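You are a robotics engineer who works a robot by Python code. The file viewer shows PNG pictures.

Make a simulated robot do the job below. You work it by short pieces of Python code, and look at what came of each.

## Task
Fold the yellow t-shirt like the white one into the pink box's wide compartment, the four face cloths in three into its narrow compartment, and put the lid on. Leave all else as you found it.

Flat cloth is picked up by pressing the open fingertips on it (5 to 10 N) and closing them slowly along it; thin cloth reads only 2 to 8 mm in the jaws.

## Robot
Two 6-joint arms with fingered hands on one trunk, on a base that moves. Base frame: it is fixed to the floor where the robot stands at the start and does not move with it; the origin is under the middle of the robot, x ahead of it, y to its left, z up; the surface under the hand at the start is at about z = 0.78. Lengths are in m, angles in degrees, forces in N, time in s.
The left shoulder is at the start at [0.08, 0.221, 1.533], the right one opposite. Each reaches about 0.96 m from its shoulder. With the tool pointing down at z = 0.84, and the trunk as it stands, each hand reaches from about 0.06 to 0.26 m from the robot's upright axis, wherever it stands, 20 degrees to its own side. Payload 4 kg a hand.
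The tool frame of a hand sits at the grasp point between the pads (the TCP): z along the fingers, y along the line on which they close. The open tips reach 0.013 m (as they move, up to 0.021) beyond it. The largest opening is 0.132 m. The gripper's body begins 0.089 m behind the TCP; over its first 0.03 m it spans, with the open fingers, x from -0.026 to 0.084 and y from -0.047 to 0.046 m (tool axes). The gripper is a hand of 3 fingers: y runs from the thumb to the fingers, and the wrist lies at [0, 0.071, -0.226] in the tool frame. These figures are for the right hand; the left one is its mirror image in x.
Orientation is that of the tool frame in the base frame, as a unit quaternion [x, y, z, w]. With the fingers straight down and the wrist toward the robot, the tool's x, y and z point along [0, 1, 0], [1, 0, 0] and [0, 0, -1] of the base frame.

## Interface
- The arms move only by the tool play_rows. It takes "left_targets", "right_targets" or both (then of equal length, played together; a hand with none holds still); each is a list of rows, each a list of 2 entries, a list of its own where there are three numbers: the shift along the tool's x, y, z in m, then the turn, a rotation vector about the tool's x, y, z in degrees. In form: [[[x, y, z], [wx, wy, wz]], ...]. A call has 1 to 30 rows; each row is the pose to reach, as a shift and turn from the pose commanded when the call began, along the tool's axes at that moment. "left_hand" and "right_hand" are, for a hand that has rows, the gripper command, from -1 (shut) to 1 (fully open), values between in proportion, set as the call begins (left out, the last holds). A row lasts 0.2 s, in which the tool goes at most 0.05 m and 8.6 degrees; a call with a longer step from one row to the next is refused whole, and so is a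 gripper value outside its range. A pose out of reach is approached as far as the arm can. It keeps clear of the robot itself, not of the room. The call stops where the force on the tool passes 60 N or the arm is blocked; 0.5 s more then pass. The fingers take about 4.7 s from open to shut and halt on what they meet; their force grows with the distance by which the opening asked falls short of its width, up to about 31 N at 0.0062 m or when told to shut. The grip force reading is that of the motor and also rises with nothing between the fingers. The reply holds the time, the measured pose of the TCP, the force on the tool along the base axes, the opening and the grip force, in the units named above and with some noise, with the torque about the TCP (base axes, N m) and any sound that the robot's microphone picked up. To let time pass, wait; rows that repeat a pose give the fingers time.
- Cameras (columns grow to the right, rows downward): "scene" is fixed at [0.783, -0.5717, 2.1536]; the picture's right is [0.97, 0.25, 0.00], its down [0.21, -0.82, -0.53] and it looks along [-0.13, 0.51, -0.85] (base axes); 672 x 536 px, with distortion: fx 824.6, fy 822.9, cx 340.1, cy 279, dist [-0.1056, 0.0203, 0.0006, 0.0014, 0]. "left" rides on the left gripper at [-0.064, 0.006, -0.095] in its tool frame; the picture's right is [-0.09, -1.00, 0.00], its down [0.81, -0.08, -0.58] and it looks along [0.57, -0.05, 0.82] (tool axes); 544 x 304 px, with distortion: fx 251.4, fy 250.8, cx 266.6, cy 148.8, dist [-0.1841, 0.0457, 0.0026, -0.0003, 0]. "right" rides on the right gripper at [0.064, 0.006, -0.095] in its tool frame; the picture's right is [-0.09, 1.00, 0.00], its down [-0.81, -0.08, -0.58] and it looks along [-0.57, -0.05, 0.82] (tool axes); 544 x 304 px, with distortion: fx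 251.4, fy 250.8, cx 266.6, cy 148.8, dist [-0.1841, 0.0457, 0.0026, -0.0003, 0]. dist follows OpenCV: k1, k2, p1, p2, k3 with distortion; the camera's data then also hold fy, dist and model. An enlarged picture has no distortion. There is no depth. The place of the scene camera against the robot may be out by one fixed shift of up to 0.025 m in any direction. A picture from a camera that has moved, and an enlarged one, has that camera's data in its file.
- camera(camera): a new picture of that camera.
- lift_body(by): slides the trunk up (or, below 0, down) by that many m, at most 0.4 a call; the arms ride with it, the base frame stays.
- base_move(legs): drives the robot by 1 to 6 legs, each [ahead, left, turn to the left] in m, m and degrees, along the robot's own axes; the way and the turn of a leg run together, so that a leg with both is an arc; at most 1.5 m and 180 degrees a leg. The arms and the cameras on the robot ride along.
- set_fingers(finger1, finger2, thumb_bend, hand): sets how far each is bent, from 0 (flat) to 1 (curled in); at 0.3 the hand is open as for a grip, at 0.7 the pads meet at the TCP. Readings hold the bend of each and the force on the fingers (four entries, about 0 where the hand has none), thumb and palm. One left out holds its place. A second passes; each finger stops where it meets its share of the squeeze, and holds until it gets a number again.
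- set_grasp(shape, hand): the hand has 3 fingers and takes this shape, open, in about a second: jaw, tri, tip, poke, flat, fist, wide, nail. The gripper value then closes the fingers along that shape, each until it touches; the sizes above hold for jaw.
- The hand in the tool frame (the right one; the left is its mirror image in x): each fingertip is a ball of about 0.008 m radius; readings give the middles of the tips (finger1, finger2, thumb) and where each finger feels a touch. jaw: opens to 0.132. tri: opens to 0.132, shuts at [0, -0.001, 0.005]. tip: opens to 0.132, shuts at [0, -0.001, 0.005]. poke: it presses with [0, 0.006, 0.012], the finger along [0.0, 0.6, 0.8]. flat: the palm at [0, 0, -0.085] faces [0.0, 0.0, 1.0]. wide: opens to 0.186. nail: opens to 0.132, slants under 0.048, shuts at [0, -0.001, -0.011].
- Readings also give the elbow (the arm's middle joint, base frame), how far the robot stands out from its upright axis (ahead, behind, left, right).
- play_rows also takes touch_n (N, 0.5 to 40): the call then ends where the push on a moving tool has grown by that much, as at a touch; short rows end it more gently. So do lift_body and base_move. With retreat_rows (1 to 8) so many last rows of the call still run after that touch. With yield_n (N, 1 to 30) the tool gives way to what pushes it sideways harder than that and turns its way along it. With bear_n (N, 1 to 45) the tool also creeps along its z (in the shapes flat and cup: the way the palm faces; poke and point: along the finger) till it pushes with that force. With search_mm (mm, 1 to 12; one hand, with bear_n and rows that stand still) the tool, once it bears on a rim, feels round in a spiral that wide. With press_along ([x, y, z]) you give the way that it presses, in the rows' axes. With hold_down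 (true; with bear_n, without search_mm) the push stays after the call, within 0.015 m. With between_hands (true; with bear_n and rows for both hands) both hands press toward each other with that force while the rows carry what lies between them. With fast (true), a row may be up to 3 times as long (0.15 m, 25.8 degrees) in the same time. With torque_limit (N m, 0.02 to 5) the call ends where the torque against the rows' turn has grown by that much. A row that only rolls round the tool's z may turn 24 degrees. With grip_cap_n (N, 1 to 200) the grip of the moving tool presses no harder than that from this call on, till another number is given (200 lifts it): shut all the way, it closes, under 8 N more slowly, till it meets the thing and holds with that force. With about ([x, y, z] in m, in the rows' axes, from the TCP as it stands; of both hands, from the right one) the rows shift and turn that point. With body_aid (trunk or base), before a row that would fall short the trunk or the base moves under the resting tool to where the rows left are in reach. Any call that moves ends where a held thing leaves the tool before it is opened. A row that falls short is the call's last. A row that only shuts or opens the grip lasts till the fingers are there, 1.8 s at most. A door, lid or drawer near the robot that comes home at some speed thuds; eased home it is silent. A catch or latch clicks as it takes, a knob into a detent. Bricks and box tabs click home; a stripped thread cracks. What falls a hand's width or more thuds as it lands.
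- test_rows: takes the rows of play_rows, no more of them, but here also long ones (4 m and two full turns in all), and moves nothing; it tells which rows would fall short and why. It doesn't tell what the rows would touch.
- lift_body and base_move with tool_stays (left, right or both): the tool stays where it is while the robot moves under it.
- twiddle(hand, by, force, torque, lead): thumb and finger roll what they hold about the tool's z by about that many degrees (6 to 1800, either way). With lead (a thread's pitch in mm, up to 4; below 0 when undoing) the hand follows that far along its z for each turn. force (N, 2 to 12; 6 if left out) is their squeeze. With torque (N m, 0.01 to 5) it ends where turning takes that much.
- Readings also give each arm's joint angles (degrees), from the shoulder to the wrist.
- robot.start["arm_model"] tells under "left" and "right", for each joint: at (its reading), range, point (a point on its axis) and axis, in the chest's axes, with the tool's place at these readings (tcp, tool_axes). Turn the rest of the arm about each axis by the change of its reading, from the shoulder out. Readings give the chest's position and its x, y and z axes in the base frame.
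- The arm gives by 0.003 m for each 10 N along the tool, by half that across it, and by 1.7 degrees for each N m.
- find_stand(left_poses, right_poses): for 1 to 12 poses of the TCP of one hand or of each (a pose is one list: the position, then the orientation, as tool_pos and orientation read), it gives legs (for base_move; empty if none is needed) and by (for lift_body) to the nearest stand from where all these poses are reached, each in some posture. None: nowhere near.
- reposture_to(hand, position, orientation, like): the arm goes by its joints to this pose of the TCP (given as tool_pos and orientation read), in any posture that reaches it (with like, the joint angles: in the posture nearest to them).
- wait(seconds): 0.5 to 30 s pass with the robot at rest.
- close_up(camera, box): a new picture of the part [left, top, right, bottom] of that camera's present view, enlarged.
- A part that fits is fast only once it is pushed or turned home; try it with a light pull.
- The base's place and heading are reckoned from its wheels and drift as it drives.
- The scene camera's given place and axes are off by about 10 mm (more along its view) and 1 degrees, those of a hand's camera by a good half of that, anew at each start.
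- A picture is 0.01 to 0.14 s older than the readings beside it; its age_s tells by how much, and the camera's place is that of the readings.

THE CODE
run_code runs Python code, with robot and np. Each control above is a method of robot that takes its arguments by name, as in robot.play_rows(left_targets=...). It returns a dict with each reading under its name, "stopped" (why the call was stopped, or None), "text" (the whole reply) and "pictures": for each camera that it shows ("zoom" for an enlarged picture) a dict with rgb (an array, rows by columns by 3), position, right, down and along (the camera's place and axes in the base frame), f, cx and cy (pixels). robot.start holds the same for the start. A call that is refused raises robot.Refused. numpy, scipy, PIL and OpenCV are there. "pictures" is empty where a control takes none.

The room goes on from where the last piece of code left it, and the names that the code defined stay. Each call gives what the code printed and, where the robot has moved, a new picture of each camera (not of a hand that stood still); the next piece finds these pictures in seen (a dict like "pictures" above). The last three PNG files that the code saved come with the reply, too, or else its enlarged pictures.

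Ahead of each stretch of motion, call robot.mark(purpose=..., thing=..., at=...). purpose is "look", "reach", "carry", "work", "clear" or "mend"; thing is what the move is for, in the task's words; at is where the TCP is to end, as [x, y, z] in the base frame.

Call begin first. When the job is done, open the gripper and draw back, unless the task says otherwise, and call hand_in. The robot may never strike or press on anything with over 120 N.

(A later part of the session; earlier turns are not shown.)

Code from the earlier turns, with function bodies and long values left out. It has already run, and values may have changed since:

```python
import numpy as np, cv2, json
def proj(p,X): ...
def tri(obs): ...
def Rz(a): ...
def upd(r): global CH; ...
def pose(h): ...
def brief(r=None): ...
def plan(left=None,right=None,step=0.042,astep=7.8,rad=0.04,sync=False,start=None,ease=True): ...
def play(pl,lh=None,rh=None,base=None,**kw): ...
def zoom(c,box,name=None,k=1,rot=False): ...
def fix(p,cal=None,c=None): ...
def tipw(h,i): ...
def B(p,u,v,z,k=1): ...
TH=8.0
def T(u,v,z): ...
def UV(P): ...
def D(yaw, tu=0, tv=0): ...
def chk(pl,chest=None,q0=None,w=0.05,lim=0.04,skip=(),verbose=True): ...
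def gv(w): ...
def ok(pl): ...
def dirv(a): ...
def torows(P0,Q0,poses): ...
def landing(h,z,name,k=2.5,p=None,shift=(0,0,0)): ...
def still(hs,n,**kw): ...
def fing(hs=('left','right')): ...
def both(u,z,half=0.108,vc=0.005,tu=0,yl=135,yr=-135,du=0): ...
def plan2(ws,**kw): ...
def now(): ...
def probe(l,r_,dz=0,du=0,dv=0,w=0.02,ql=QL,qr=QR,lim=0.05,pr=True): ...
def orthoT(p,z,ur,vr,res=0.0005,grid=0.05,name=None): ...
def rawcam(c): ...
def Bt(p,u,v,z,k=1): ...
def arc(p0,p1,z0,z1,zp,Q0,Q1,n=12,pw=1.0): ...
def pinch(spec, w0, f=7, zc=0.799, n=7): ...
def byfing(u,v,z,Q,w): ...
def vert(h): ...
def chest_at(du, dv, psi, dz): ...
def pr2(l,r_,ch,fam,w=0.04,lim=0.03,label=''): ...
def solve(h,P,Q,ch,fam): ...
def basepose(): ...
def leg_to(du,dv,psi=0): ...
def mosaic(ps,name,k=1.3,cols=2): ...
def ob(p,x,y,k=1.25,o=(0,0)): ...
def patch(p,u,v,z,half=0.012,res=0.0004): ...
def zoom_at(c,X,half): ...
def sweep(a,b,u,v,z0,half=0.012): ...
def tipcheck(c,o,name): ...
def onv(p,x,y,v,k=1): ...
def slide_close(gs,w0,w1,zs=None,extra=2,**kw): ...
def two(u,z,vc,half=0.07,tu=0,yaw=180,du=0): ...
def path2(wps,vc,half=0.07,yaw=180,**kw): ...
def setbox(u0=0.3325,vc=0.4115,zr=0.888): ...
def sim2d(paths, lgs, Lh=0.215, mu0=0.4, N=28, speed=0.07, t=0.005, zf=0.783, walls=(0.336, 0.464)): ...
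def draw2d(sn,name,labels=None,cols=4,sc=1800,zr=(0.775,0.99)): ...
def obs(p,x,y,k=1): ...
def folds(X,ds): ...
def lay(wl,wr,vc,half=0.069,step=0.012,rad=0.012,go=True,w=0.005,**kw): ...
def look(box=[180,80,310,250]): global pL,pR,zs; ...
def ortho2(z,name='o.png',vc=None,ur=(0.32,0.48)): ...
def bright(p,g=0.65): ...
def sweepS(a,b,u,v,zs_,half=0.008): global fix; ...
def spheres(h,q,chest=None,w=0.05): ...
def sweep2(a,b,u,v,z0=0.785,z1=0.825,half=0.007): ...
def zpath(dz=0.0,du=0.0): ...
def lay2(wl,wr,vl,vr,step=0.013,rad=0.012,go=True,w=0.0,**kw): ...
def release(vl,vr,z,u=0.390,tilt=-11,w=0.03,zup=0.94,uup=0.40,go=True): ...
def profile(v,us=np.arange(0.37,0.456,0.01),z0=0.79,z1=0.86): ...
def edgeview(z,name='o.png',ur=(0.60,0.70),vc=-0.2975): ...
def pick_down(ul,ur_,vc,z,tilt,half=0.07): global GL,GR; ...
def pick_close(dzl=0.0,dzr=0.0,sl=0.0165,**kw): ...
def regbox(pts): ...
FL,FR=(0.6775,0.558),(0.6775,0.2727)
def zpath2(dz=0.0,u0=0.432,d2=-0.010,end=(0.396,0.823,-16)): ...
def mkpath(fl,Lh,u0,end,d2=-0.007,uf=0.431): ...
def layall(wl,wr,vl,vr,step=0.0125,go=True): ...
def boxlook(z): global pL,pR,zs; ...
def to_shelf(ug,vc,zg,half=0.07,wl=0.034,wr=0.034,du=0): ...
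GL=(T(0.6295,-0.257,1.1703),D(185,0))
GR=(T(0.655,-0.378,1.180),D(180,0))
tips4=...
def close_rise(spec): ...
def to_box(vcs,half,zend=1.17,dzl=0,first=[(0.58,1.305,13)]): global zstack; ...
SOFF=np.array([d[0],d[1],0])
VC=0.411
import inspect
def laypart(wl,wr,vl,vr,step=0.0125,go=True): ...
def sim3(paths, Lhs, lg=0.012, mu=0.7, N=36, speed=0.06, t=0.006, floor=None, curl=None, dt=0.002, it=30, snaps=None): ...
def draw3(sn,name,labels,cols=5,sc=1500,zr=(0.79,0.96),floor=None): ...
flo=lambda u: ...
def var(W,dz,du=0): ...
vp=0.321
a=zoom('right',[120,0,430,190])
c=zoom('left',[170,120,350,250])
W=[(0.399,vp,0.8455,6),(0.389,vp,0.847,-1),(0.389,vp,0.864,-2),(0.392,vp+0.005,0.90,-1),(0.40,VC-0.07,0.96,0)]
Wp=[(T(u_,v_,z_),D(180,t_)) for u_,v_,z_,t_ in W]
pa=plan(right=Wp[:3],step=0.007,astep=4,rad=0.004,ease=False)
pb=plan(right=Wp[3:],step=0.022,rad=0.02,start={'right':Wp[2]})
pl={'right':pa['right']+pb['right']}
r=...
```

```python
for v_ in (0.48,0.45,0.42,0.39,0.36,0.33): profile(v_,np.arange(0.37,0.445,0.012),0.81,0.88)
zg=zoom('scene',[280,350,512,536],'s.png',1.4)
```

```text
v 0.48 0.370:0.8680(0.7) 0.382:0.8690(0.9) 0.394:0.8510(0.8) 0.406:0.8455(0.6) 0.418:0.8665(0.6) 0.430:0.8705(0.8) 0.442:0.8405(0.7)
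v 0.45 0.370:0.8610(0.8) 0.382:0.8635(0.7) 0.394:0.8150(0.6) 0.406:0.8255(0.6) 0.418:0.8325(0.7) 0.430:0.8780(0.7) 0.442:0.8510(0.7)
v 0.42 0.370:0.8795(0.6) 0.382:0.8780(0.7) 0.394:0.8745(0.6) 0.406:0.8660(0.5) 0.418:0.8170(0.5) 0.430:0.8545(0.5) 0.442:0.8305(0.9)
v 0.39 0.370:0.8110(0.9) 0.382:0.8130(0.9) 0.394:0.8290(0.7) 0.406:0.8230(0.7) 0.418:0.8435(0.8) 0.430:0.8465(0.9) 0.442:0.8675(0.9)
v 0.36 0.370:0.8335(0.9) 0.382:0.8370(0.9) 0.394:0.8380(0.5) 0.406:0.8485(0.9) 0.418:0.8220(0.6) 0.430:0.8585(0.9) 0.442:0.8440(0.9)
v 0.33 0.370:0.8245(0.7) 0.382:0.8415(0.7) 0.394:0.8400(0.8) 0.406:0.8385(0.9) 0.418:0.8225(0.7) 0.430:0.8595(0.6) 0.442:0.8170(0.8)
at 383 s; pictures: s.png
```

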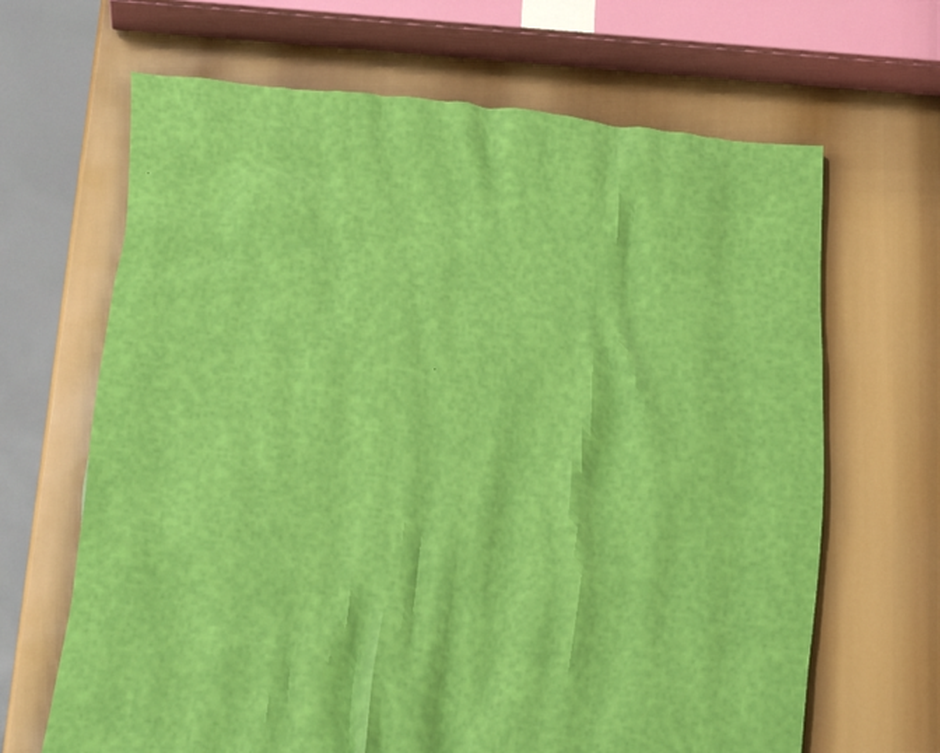

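```python
vcg=-0.30
to_shelf(0.638,vcg,1.22)
edgeview(1.158,vc=vcg)
```

```text
[0.0042, -0.7125, 1.5]
387.2 None [0.0366, -0.3002, 7.7] [-0.0055 -0.3024  0.    ]
left rows 11 err 0.0000@3 dq 9 end [ -17.   33.   99.  -11.  -94. -168.] min [ -31.  -14.   99.  -22.  -99. -168.] max [ -17.   33.  127.  -11.  -70. -146.]
right rows 11 err 0.0000@3 dq 9 end [ -17.   34.   99.  -11.  -94. -168.] min [ -31.  -13.   99.  -20.  -99. -168.] max [ -17.   34.  127.  -11.  -69. -149.]
  close: {}
t 390.3 stopped None
  left [0.6642, -0.1406, 1.2202] yaw -172.1 z [ 0.  0. -1.] F [-0.3, -0.2, 0.4] w 0.0342 gf 0.0 q [-16.7, 32.8, 0.0, 100.8, -10.9, -94.5, -167.7]
  right [0.683, -0.2788, 1.2203] yaw -171.8 z [-0.  0. -1.] F [0.4, 0.2, -0.2] w 0.0338 gf 0.0 q [-17.6, 33.3, 0.0, 99.9, -10.6, -94.3, -167.7]
at 390 s; pictures: scene, right, left, o.png
```

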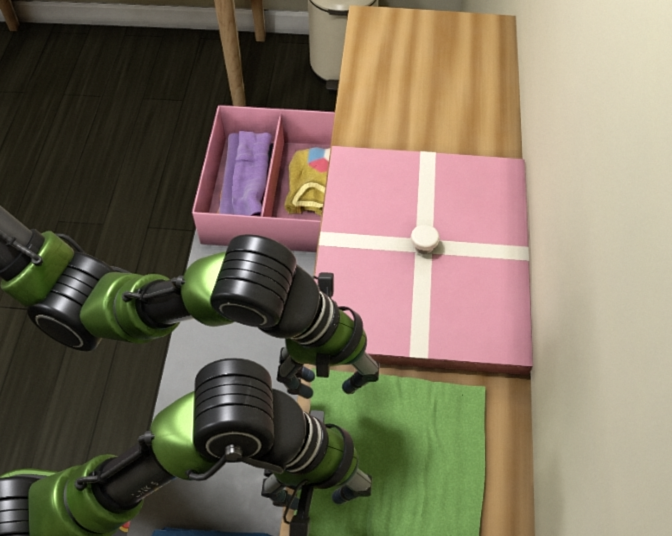

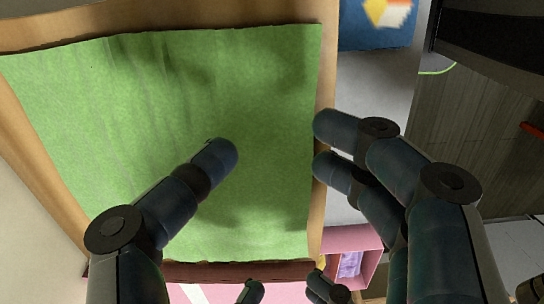

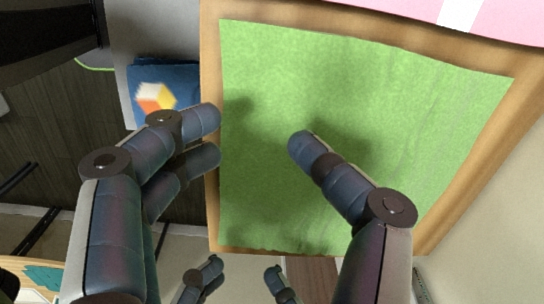

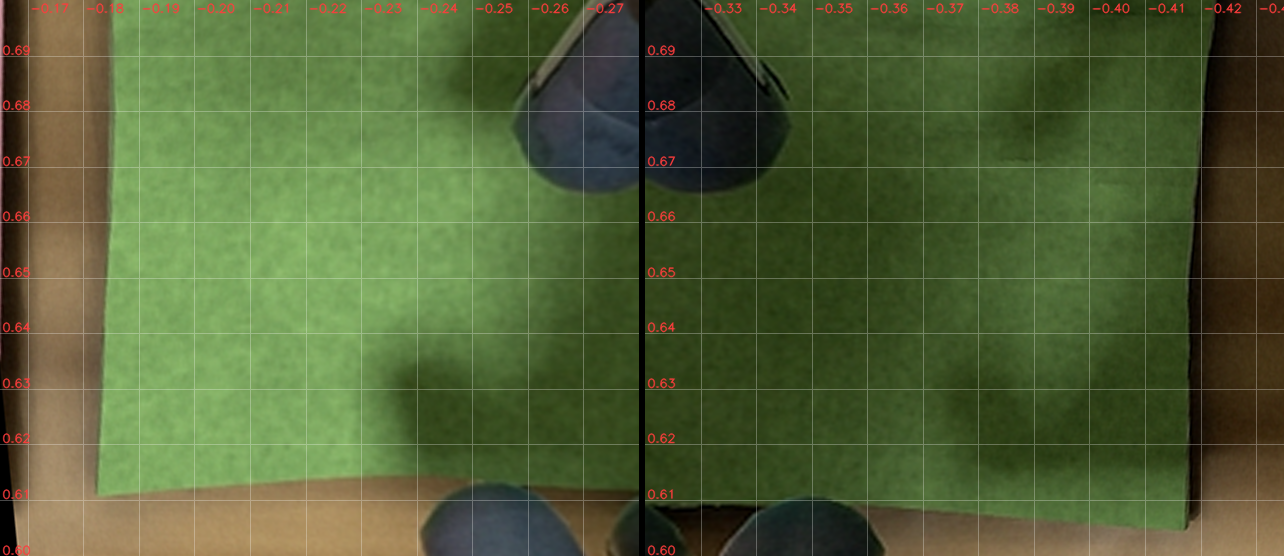

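```python
edgeview(1.152,ur=(0.58,0.66),vc=vcg)
pL=rawcam('left'); pR=rawcam('right')
a=zoom('right',[270,0,370,56]); c=zoom('left',[170,220,270,276]); a2=zoom('right',[260,230,360,286]); c2=zoom('left',[170,0,270,56])
mosaic([bright(x,0.7) for x in(a,c,a2,c2)],'m.png',1.1,2)
```

```text
cell 598 337
at 390 s; pictures: o.png, m.png
```

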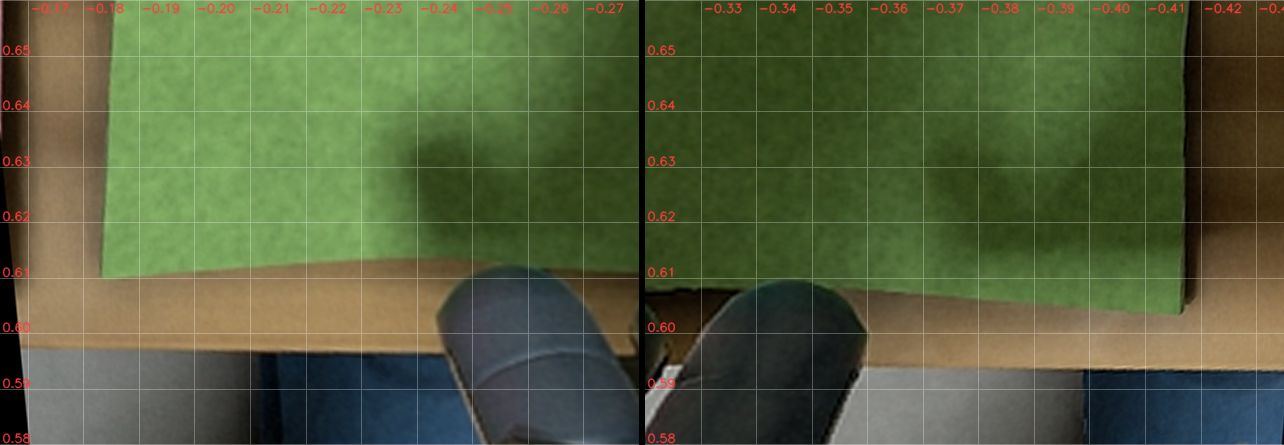

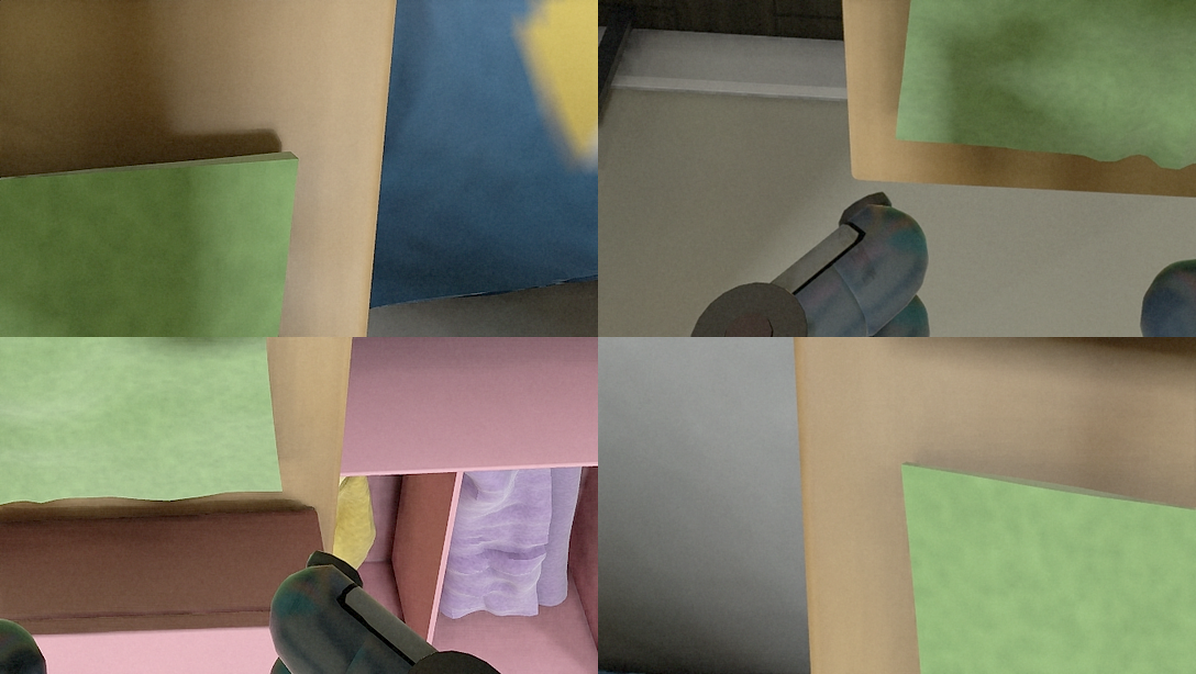

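```python
for nm,o in (('R',[ob(a,297,160,1.1),ob(c,897-598,138,1.1)]),('L',[ob(a2,281,490-337,1.1),ob(c2,903-598,465-337,1.1)])):
    X,e=tri(o); print(nm,UV(X).round(4),np.round(e,4))
fing()
```

```text
R [ 0.6058 -0.4171  1.1598] [0.0009 0.0009]
L [ 0.6101 -0.1825  1.1587] [0.0011 0.0011]
   left tips [[-0.0127, 0.025, 0.0054], [0.0124, 0.0251, 0.006], [0.0, -0.0261, 0.0036]] ff [0.0, 0.0, 0.0, 0.0, 0.1, 0.0]
   right tips [[0.012, 0.0247, 0.0053], [-0.0116, 0.0245, 0.0058], [-0.0004, -0.0265, 0.0039]] ff [0.0, 0.0, 0.1, 0.0, 0.0, 0.0]
at 390 s; pictures: none, as the robot has not moved
```

```python
pick_down(0.6138,0.6080,vcg,1.1672,1.5)
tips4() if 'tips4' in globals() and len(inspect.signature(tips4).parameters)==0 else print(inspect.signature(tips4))
```

```text
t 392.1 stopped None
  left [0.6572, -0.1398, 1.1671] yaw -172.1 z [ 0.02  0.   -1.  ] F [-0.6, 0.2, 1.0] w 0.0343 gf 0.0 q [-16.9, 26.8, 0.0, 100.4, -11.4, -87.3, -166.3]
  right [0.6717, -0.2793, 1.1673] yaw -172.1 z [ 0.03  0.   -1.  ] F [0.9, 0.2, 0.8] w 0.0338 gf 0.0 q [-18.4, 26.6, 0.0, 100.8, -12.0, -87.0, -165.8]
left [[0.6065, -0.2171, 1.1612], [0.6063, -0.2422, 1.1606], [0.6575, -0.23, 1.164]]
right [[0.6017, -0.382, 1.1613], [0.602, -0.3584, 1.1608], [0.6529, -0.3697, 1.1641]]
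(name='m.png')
at 392 s; pictures: scene, right, left
```

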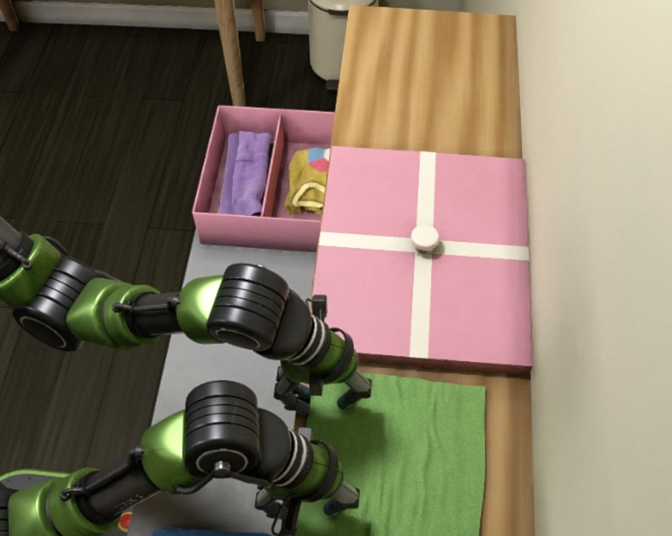

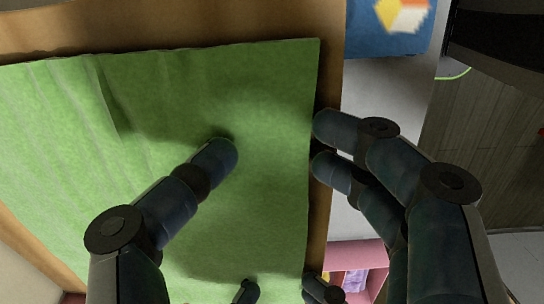

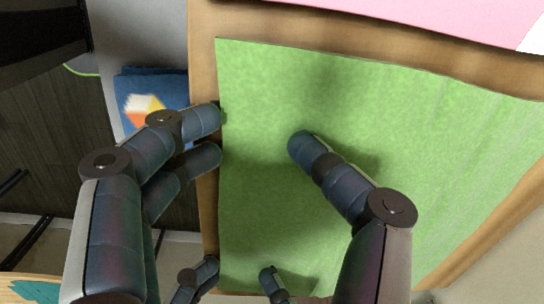

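```python
tips4(); fing()
```

```text
cell 680 383
   left tips [[-0.0127, 0.025, 0.0054], [0.0124, 0.0251, 0.006], [0.0, -0.0261, 0.0036]] ff [0.0, 0.0, 0.0, 0.1, 0.0, 0.0]
   right tips [[0.012, 0.0247, 0.0053], [-0.0116, 0.0245, 0.0058], [-0.0004, -0.0265, 0.0039]] ff [0.1, 0.1, 0.1, 0.0, 0.0, 0.1]
at 392 s; pictures: m.png
```

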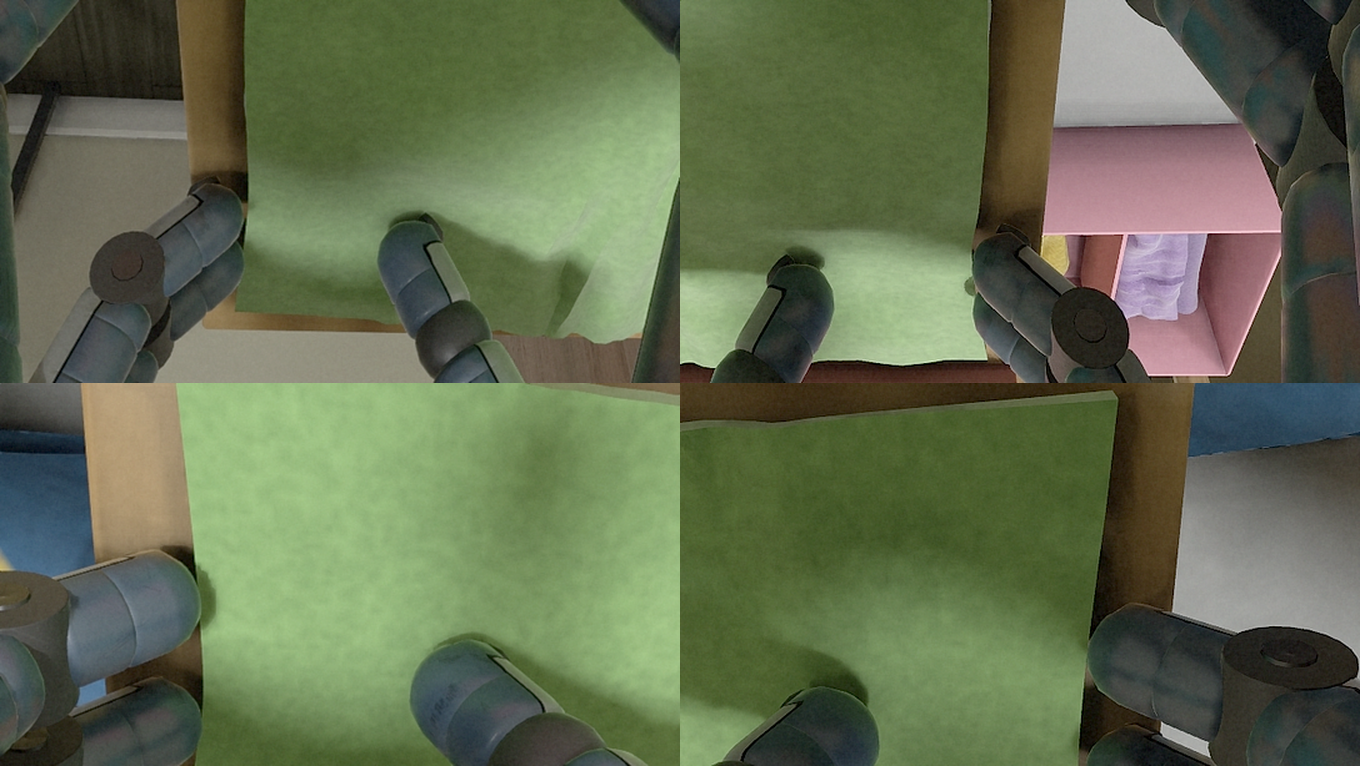

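```python
robot.mark(purpose='reach',thing='face cloth',at=list((GL[0]+GR[0])/2+Rz(TH)@np.array([0.0165,0,0])))
pick_close(); tips4()
```

```text
t 394.3 stopped None
  left [0.673, -0.1375, 1.1684] yaw -171.7 z [ 0.03  0.01 -1.  ] F [-1.1, -0.4, 3.0] w 0.0 gf 11.8 q [-16.5, 28.7, 0.0, 97.3, -11.6, -85.6, -166.0]
  right [0.6868, -0.2768, 1.1673] yaw -172.1 z [ 0.03  0.   -1.  ] F [0.6, 1.0, 1.1] w 0.001 gf 11.8 q [-17.9, 28.5, 0.0, 97.4, -11.7, -85.6, -165.9]
   left tips [[-0.0125, 0.0042, 0.0059], [0.0122, 0.0061, 0.0059], [-0.0004, -0.0104, 0.0053]] ff [0.0, 0.1, 0.0, 0.1, 0.1, 0.0]
   right tips [[0.0118, 0.0064, 0.0058], [-0.0125, 0.0071, 0.0054], [0.001, -0.0139, 0.0046]] ff [0.0, 0.1, 0.0, 0.1, 0.0, 0.1]
cell 680 383
at 394 s; pictures: scene, right, left, m.png
```

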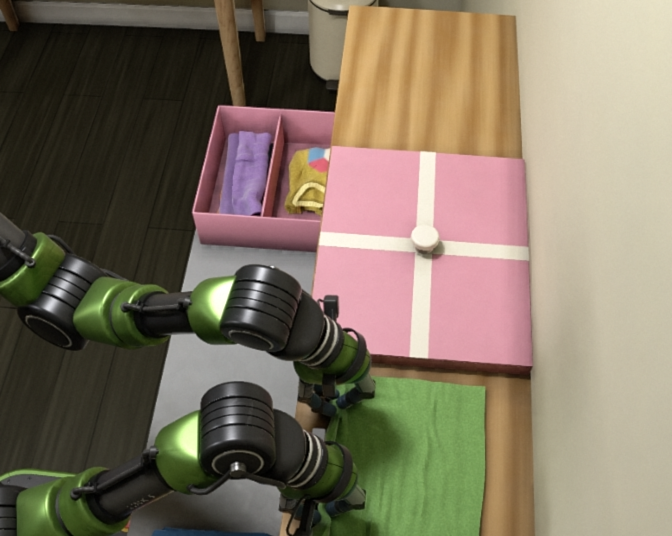

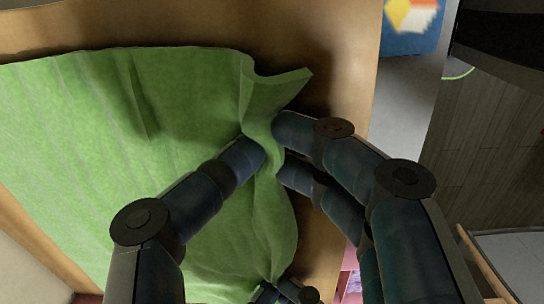

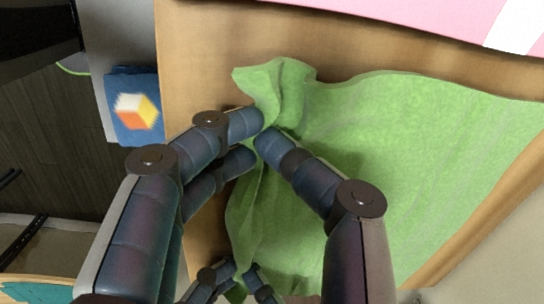

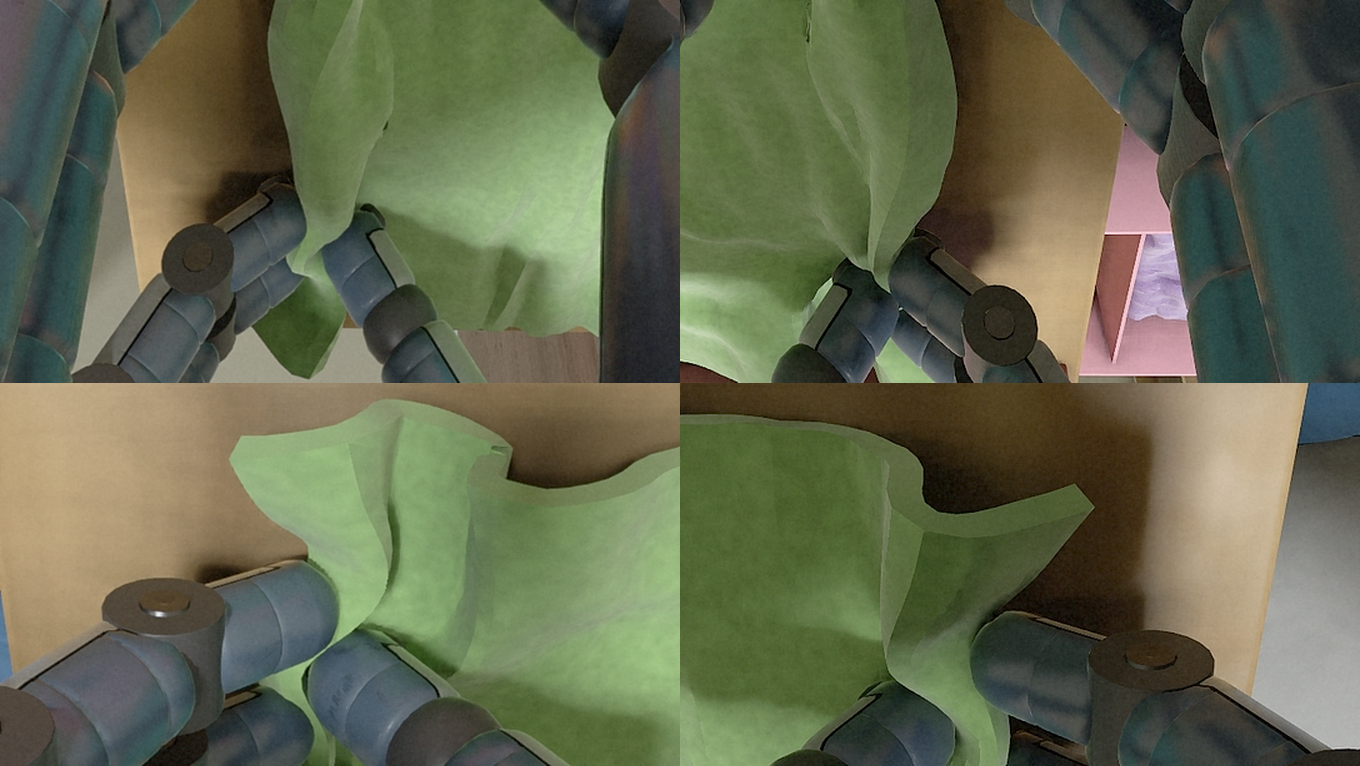

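```python
robot.mark(purpose='carry',thing='face cloth',at=list(T(0.415,vcg,1.15)))
half=0.068; Ls=[];Rs=[]
for (u,z,t),hf in zip([(0.635,1.21,4),(0.58,1.305,13),(0.51,1.305,17),(0.45,1.25,12),(0.425,1.15,0)],[0.069,half,half,half,half]):
    l,r_=two(u,z,vcg,hf,t); Ls.append(l); Rs.append(r_)
pl=plan(left=Ls,right=Rs,sync=True,step=0.026,rad=0.05)
chk(pl,w=0.0,lim=0.015)
if ok(pl):
    r=play(pl); brief(r); fing()
```

```text
left rows 17 err 0.0000@9 dq 5 end [ -28.    1.  134.  -18.  -98. -160.] min [ -30.    1.   99.  -24. -103. -170.] max [ -17.   29.  141.  -12.  -87. -160.]
right rows 17 err 0.0000@9 dq 5 end [ -29.    2.  133.  -18.  -98. -160.] min [ -31.    2.   99.  -24. -103. -170.] max [ -18.   30.  140.  -12.  -87. -160.]
  close: {'l:stack': (-0.005, 'tip', 0), 'r:stack': (-0.006, 'tip', 0)}
t 398.5 stopped None
  left [0.4533, -0.1706, 1.1488] yaw -172.0 z [-0. -0. -1.] F [-0.1, -0.1, 0.3] w 0.0 gf 12.2 q [-28.2, 1.3, 0.0, 133.8, -18.2, -98.4, -159.9]
  right [0.472, -0.3062, 1.1502] yaw -171.8 z [-0. -0. -1.] F [0.6, 0.9, -0.2] w 0.0002 gf 12.4 q [-29.3, 2.1, 0.0, 133.2, -18.2, -98.5, -160.2]
   left tips [[-0.0113, 0.0025, 0.0059], [0.0124, 0.0046, 0.0056], [0.0001, -0.0085, 0.0047]] ff [0.0, 0.0, 0.0, 0.0, 0.1, 0.1]
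   right tips [[0.0126, 0.0049, 0.0054], [-0.0125, 0.0071, 0.0054], [-0.0003, -0.0109, 0.0034]] ff [0.0, 0.0, 0.0, 0.1, 0.0, 0.1]
at 399 s; pictures: scene, right, left
```

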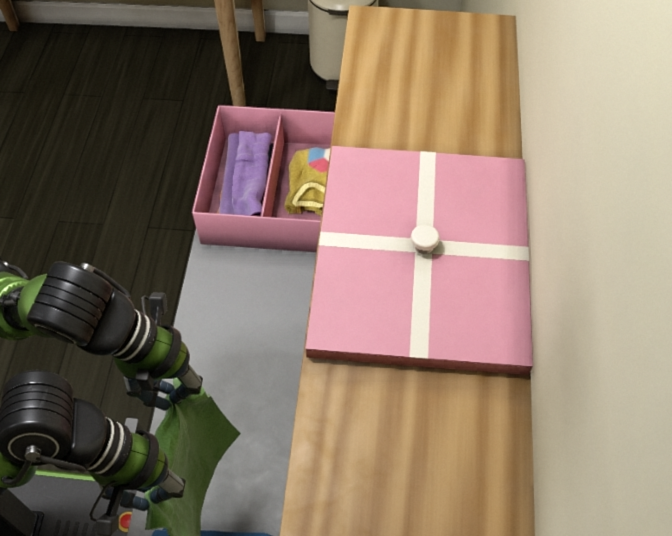

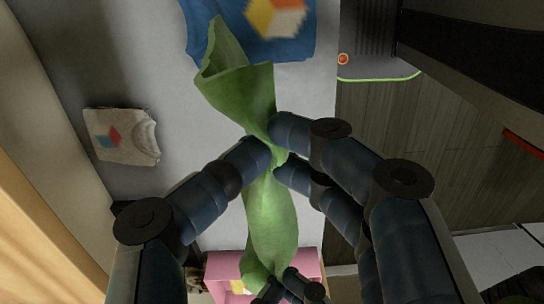

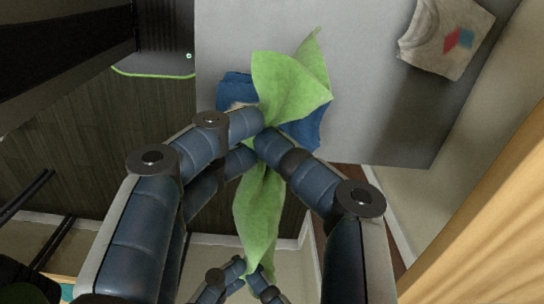

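```python
b=UV(basepose()[0]); lg=leg_to(-0.004,b[1]+VC-vcg+0.002); print(lg)
robot.mark(purpose='carry',thing='face cloth',at=list(T(0.425,VC,1.15)))
r=upd(robot.base_move(legs=[lg])); brief(r); print(r['robot x, y, heading'],[UV(pose(h)[0]).round(4) for h in('left','right')])
print(FL,FR)
a=zoom('right',[130,0,400,152]); c=zoom('left',[150,0,420,152]); mosaic([bright(x,0.7) for x in(a,c)],'m.png',1.8,1)
zs=zoom('scene',[170,40,360,260],'s.png',1.5)
```

```text
[-0.0004, 0.713, 0.3]
t 402.7 stopped None
  left [0.366, 0.5401, 1.1487] yaw -172.5 z [-0.   -0.01 -1.  ] F [-0.3, 0.5, 0.2] w 0.0 gf 11.8 q [-28.2, 1.2, 0.0, 133.9, -18.0, -98.3, -159.7]
  right [0.3841, 0.4045, 1.1501] yaw -172.3 z [-0. -0. -1.] F [0.2, 0.9, -0.3] w 0.0002 gf 12.1 q [-29.2, 2.0, 0.0, 133.2, -18.1, -98.4, -160.3]
[-0.0508, 0.4136, 7.1] [array([0.4376, 0.4839, 1.1487]), array([0.4367, 0.3471, 1.1501])]
(0.6775, 0.558) (0.6775, 0.2727)
cell 979 552
at 404 s; pictures: scene, right, left, m.png, s.png
```

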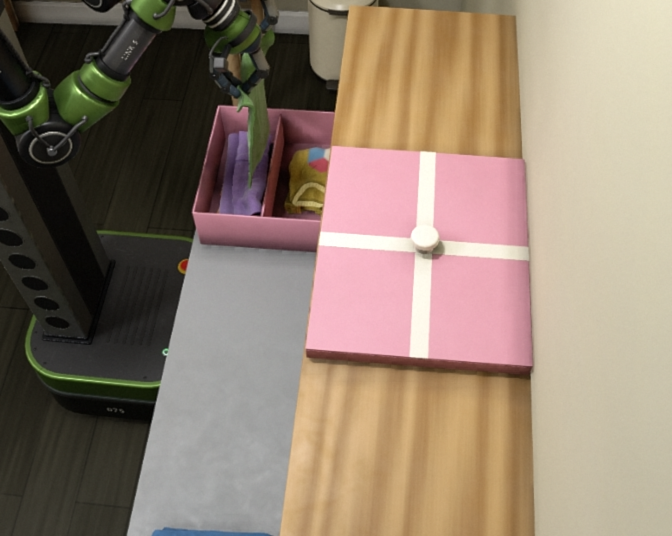

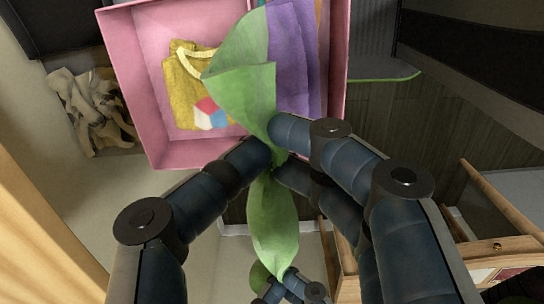

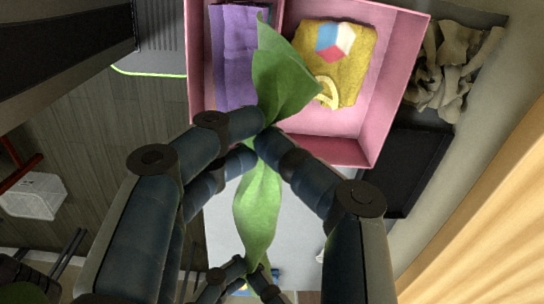

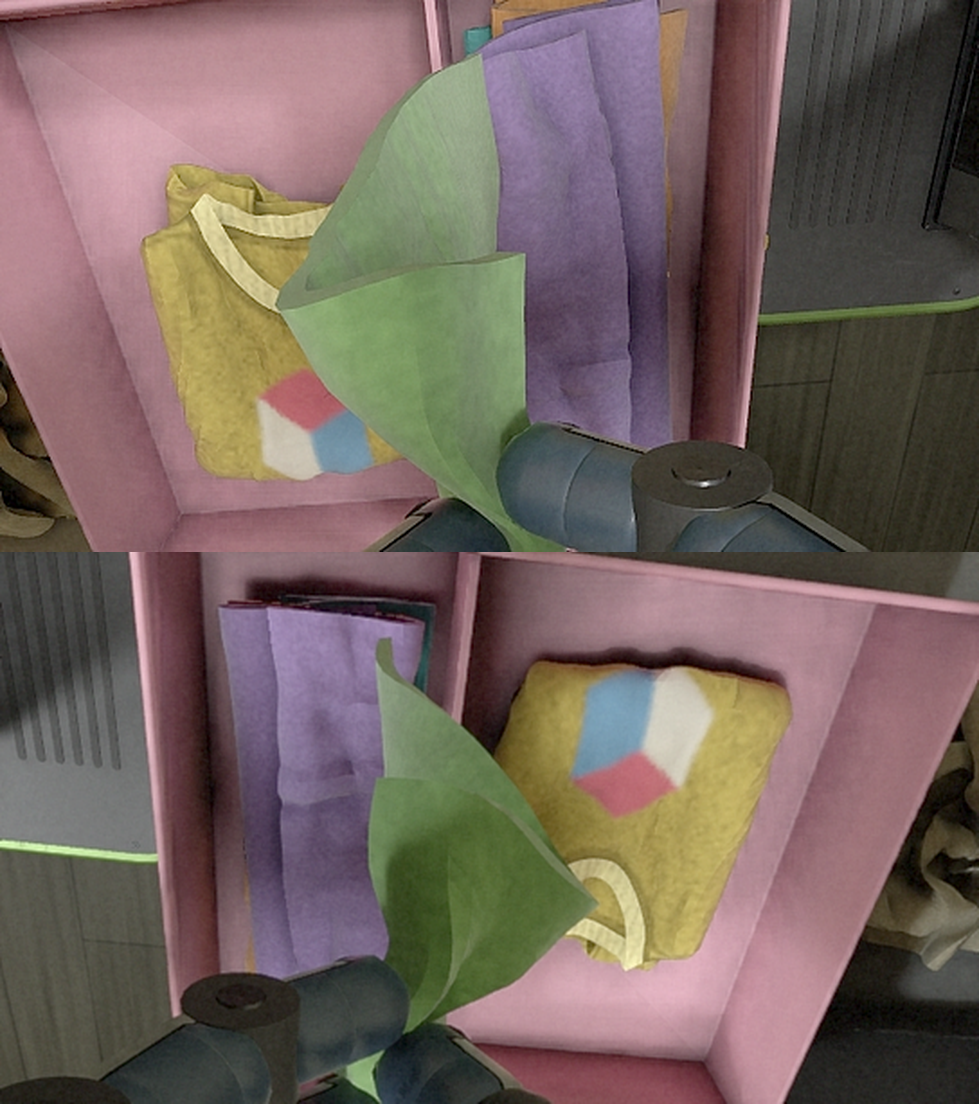

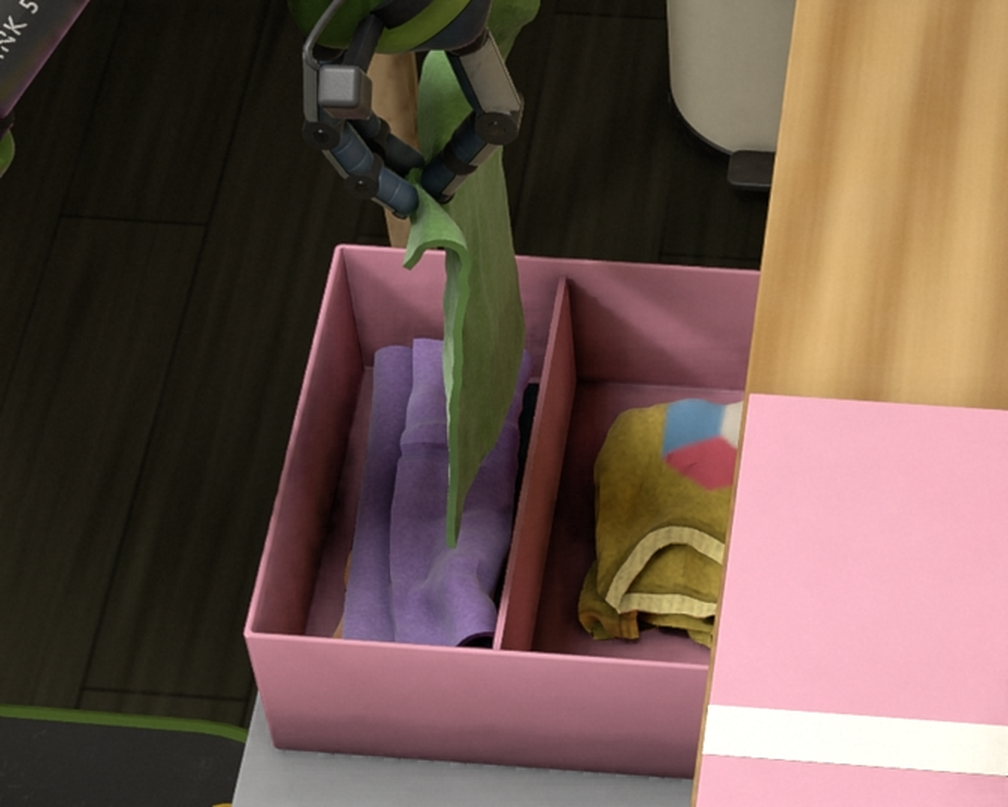

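```python
z1=zoom('left',[390,0,480,51]); z2=zoom('right',[55,0,145,51]); z3=zoom('left',[330,140,420,191]); z4=zoom('right',[110,145,200,196])
mosaic([bright(x,0.8) for x in(z1,z2,z3,z4)],'m.png',1.2,2)
```

```text
cell 652 368
at 404 s; pictures: m.png
```

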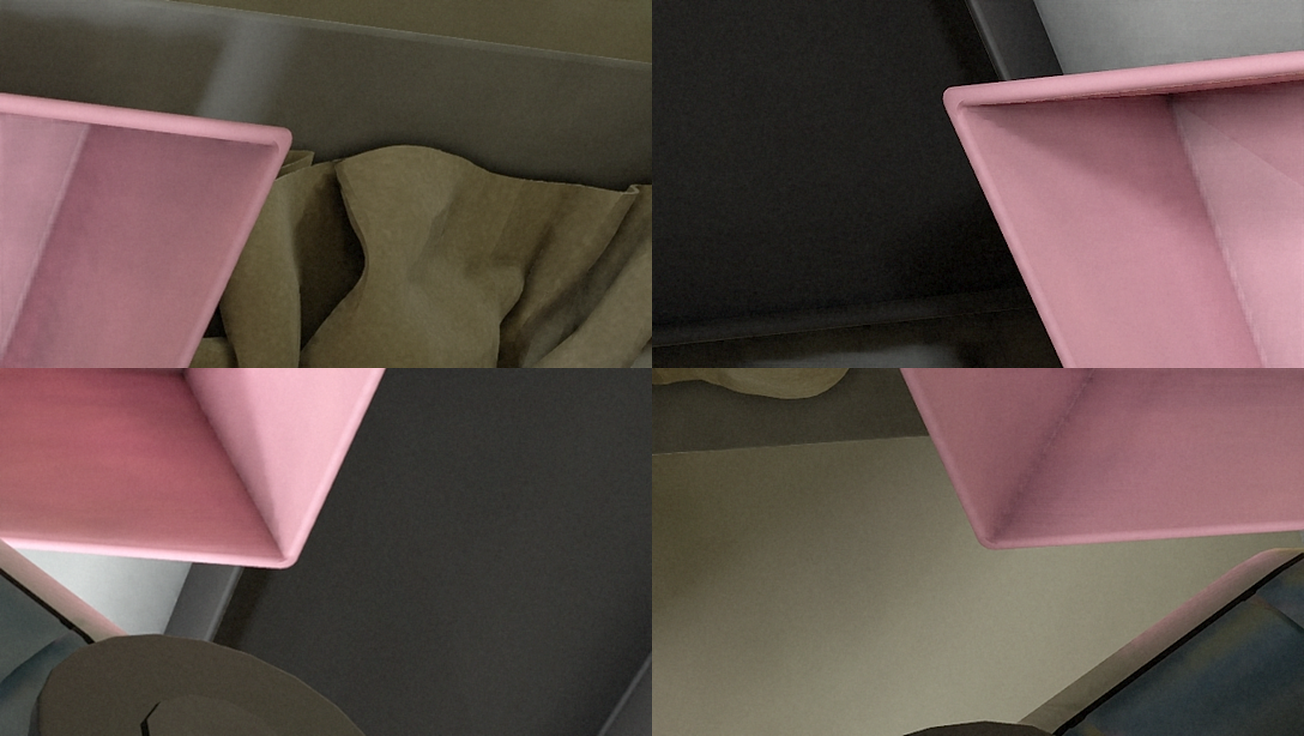

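```python
FLp,e1=tri([ob(z1,295,129,1.2),ob(z4,984-652,550-368,1.2)]); FRp,e2=tri([ob(z2,941-652,88,1.2),ob(z3,291,570-368,1.2)])
print(UV(FLp).round(4),np.round(e1,4),UV(FRp).round(4),np.round(e2,4))
d=regbox([(fix(z1),295,129,1.2)+FL,(fix(z2),941-652,88,1.2)+FR]); print(d)
for nm,p_,x,y in(('near wall L',c,132,556-552),('near wall L2',c,172,1010-552),('near R',a,790,3),('near R2',a,745,440),('div L',c,470,560-552),('div R',a,428,8)): print(nm,Bt(fix(p_),x,y,0.8875 if 'near' in nm else 0.883,1.8).round(4))
SOFF=np.array([d[0],d[1],0]) if len(SOFF)==3 else d
X,e=tri([ob(a,481,55,1.8),obs(zs,452,546,1.5)]); print('R corner',UV(X).round(4),np.round(e,4))
X,e=tri([ob(c,385,640-552,1.8),obs(zs,524,345,1.5)]); print('L corner',UV(X).round(4),np.round(e,4))
X,e=tri([ob(a,523,257,1.8),obs(zs,405,266,1.5)]); print('R hem',UV(X).round(4),np.round(e,4))
for z in(0.93,0.94,0.95,0.96): print(z,Bt(fix(c),385,640-552,z,1.8).round(4),Bt(fix(a),481,55,z,1.8).round(4))
```

```text
[0.6726 0.5488 0.8929] [0.0003 0.0003] [0.6703 0.2649 0.8929] [0.0012 0.0012]
[[ 0.0136 -0.0019]
 [-0.0026 -0.011 ]]
[ 0.0055 -0.0065]
near wall L [0.3373 0.5387 0.8875]
near wall L2 [0.3352 0.3336 0.8875]
near R [0.3337 0.2867 0.8875]
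near R2 [0.3338 0.4628 0.8875]
div L [0.4695 0.55   0.883 ]
div R [0.4643 0.2772 0.883 ]
R corner [0.4454 0.2975 0.9327] [0.0051 0.0051]
L corner [0.4406 0.5132 0.8529] [0.0115 0.0115]
R hem [0.4385 0.3131 1.1245] [0.0069 0.0069]
0.93 [0.4384 0.5242 0.93  ] [0.4449 0.2912 0.93  ]
0.94 [0.4386 0.5253 0.94  ] [0.4446 0.2907 0.94  ]
0.95 [0.4387 0.5264 0.95  ] [0.4443 0.2902 0.95  ]
0.96 [0.4388 0.5275 0.96  ] [0.444  0.2897 0.96  ]
at 404 s; pictures: none, as the robot has not moved
```

```python
d=regbox([(z1,295,129,1.2)+FL,(z2,941-652,88,1.2)+FR,(z3,291,570-368,1.2)+FR,(z4,984-652,550-368,1.2)+FL]); print(d)
for nm,p_,x,y in(('near wall L',c,132,556-552),('near wall L2',c,172,1010-552),('near R',a,790,3),('near R2',a,745,440),('div L',c,470,560-552),('div R',a,428,8)): print(nm,Bt(p_,x,y,0.8875 if 'near' in nm else 0.883,1.8).round(4))
for z in(0.93,0.94,0.95,0.96): print(z,Bt(c,385,640-552,z,1.8).round(4),Bt(a,481,55,z,1.8).round(4))
```

```text
[[-0.001  -0.0093]
 [-0.0049 -0.0079]
 [-0.0022 -0.0127]
 [-0.0015 -0.0052]]
[-0.0024 -0.0088]
near wall L [0.3316 0.5337 0.8875]
near wall L2 [0.3288 0.3339 0.8875]
near R [0.3275 0.2923 0.8875]
near R2 [0.3286 0.4713 0.8875]
div L [0.461  0.5441 0.883 ]
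div R [0.46   0.2818 0.883 ]
0.93 [0.4308 0.5188 0.93  ] [0.4406 0.296  0.93  ]
0.94 [0.431  0.5198 0.94  ] [0.4404 0.2954 0.94  ]
0.95 [0.4312 0.5209 0.95  ] [0.4401 0.2949 0.95  ]
0.96 [0.4314 0.5219 0.96  ] [0.4399 0.2944 0.96  ]
at 404 s; pictures: none, as the robot has not moved
```

```python
SOFF=np.array([-0.003,-0.008,0]); VC=0.407; setbox(0.3285,VC)
zs2=zoom('scene',[230,110,300,200],'s.png',1.5)
X,e=tri([ob(a,481,55,1.8),obs(zs,452,546,1.5)]); print('R corner',UV(X).round(4),np.round(e,4))
X,e=tri([ob(a,523,257,1.8),obs(zs,405,266,1.5)]); print('R hem',UV(X).round(4),np.round(e,4))
for z in(0.93,0.94,0.95,0.96):
    P_=B(c,385,640-552,z,1.8); q_=obs(zs2,0,0)[0]; print(z,(proj(q_,np.array([P_]))[0]*1.5).round(0))
# pile corners: purple near fold at the left end, hem corner left, hem corner right
print('pile L near',[np.round(v,4) for v in (lambda t:(UV(t[0]),t[1]))(tri([ob(c,219,607-552,1.8),obs(zs,377,350,1.5)]))])
print('pile L hem',[np.round(v,4) for v in (lambda t:(UV(t[0]),t[1]))(tri([ob(c,268,608-552,1.8),obs(zs,414,339,1.5)]))])
for z in (0.835,0.845): print(z,'L',Bt(c,219,55,z,1.8).round(3),Bt(c,268,56,z,1.8).round(3),Bt(c,425,72,z,1.8).round(3),'R',Bt(a,657,3,z,1.8).round(3),Bt(a,585,33,z,1.8).round(3))
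```

```text
R corner [0.4414 0.296  0.9346] [0.0009 0.0009]
R hem [0.4346 0.3107 1.1276] [0.0028 0.0028]
0.93 [467. -41.]
0.94 [465. -75.]
0.95 [ 462. -109.]
0.96 [ 460. -144.]
pile L near [array([0.3535, 0.5156, 0.8378]), array([0.0003, 0.0003])]
pile L hem [array([0.3767, 0.5179, 0.847 ]), array([0.0004, 0.0004])]
0.835 L [0.353 0.515 0.835] [0.375 0.517 0.835] [0.447 0.517 0.835] R [0.368 0.289 0.835] [0.398 0.297 0.835]
0.845 L [0.355 0.516 0.845] [0.377 0.518 0.845] [0.446 0.518 0.845] R [0.369 0.289 0.845] [0.399 0.297 0.845]
at 404 s; pictures: s.png
```

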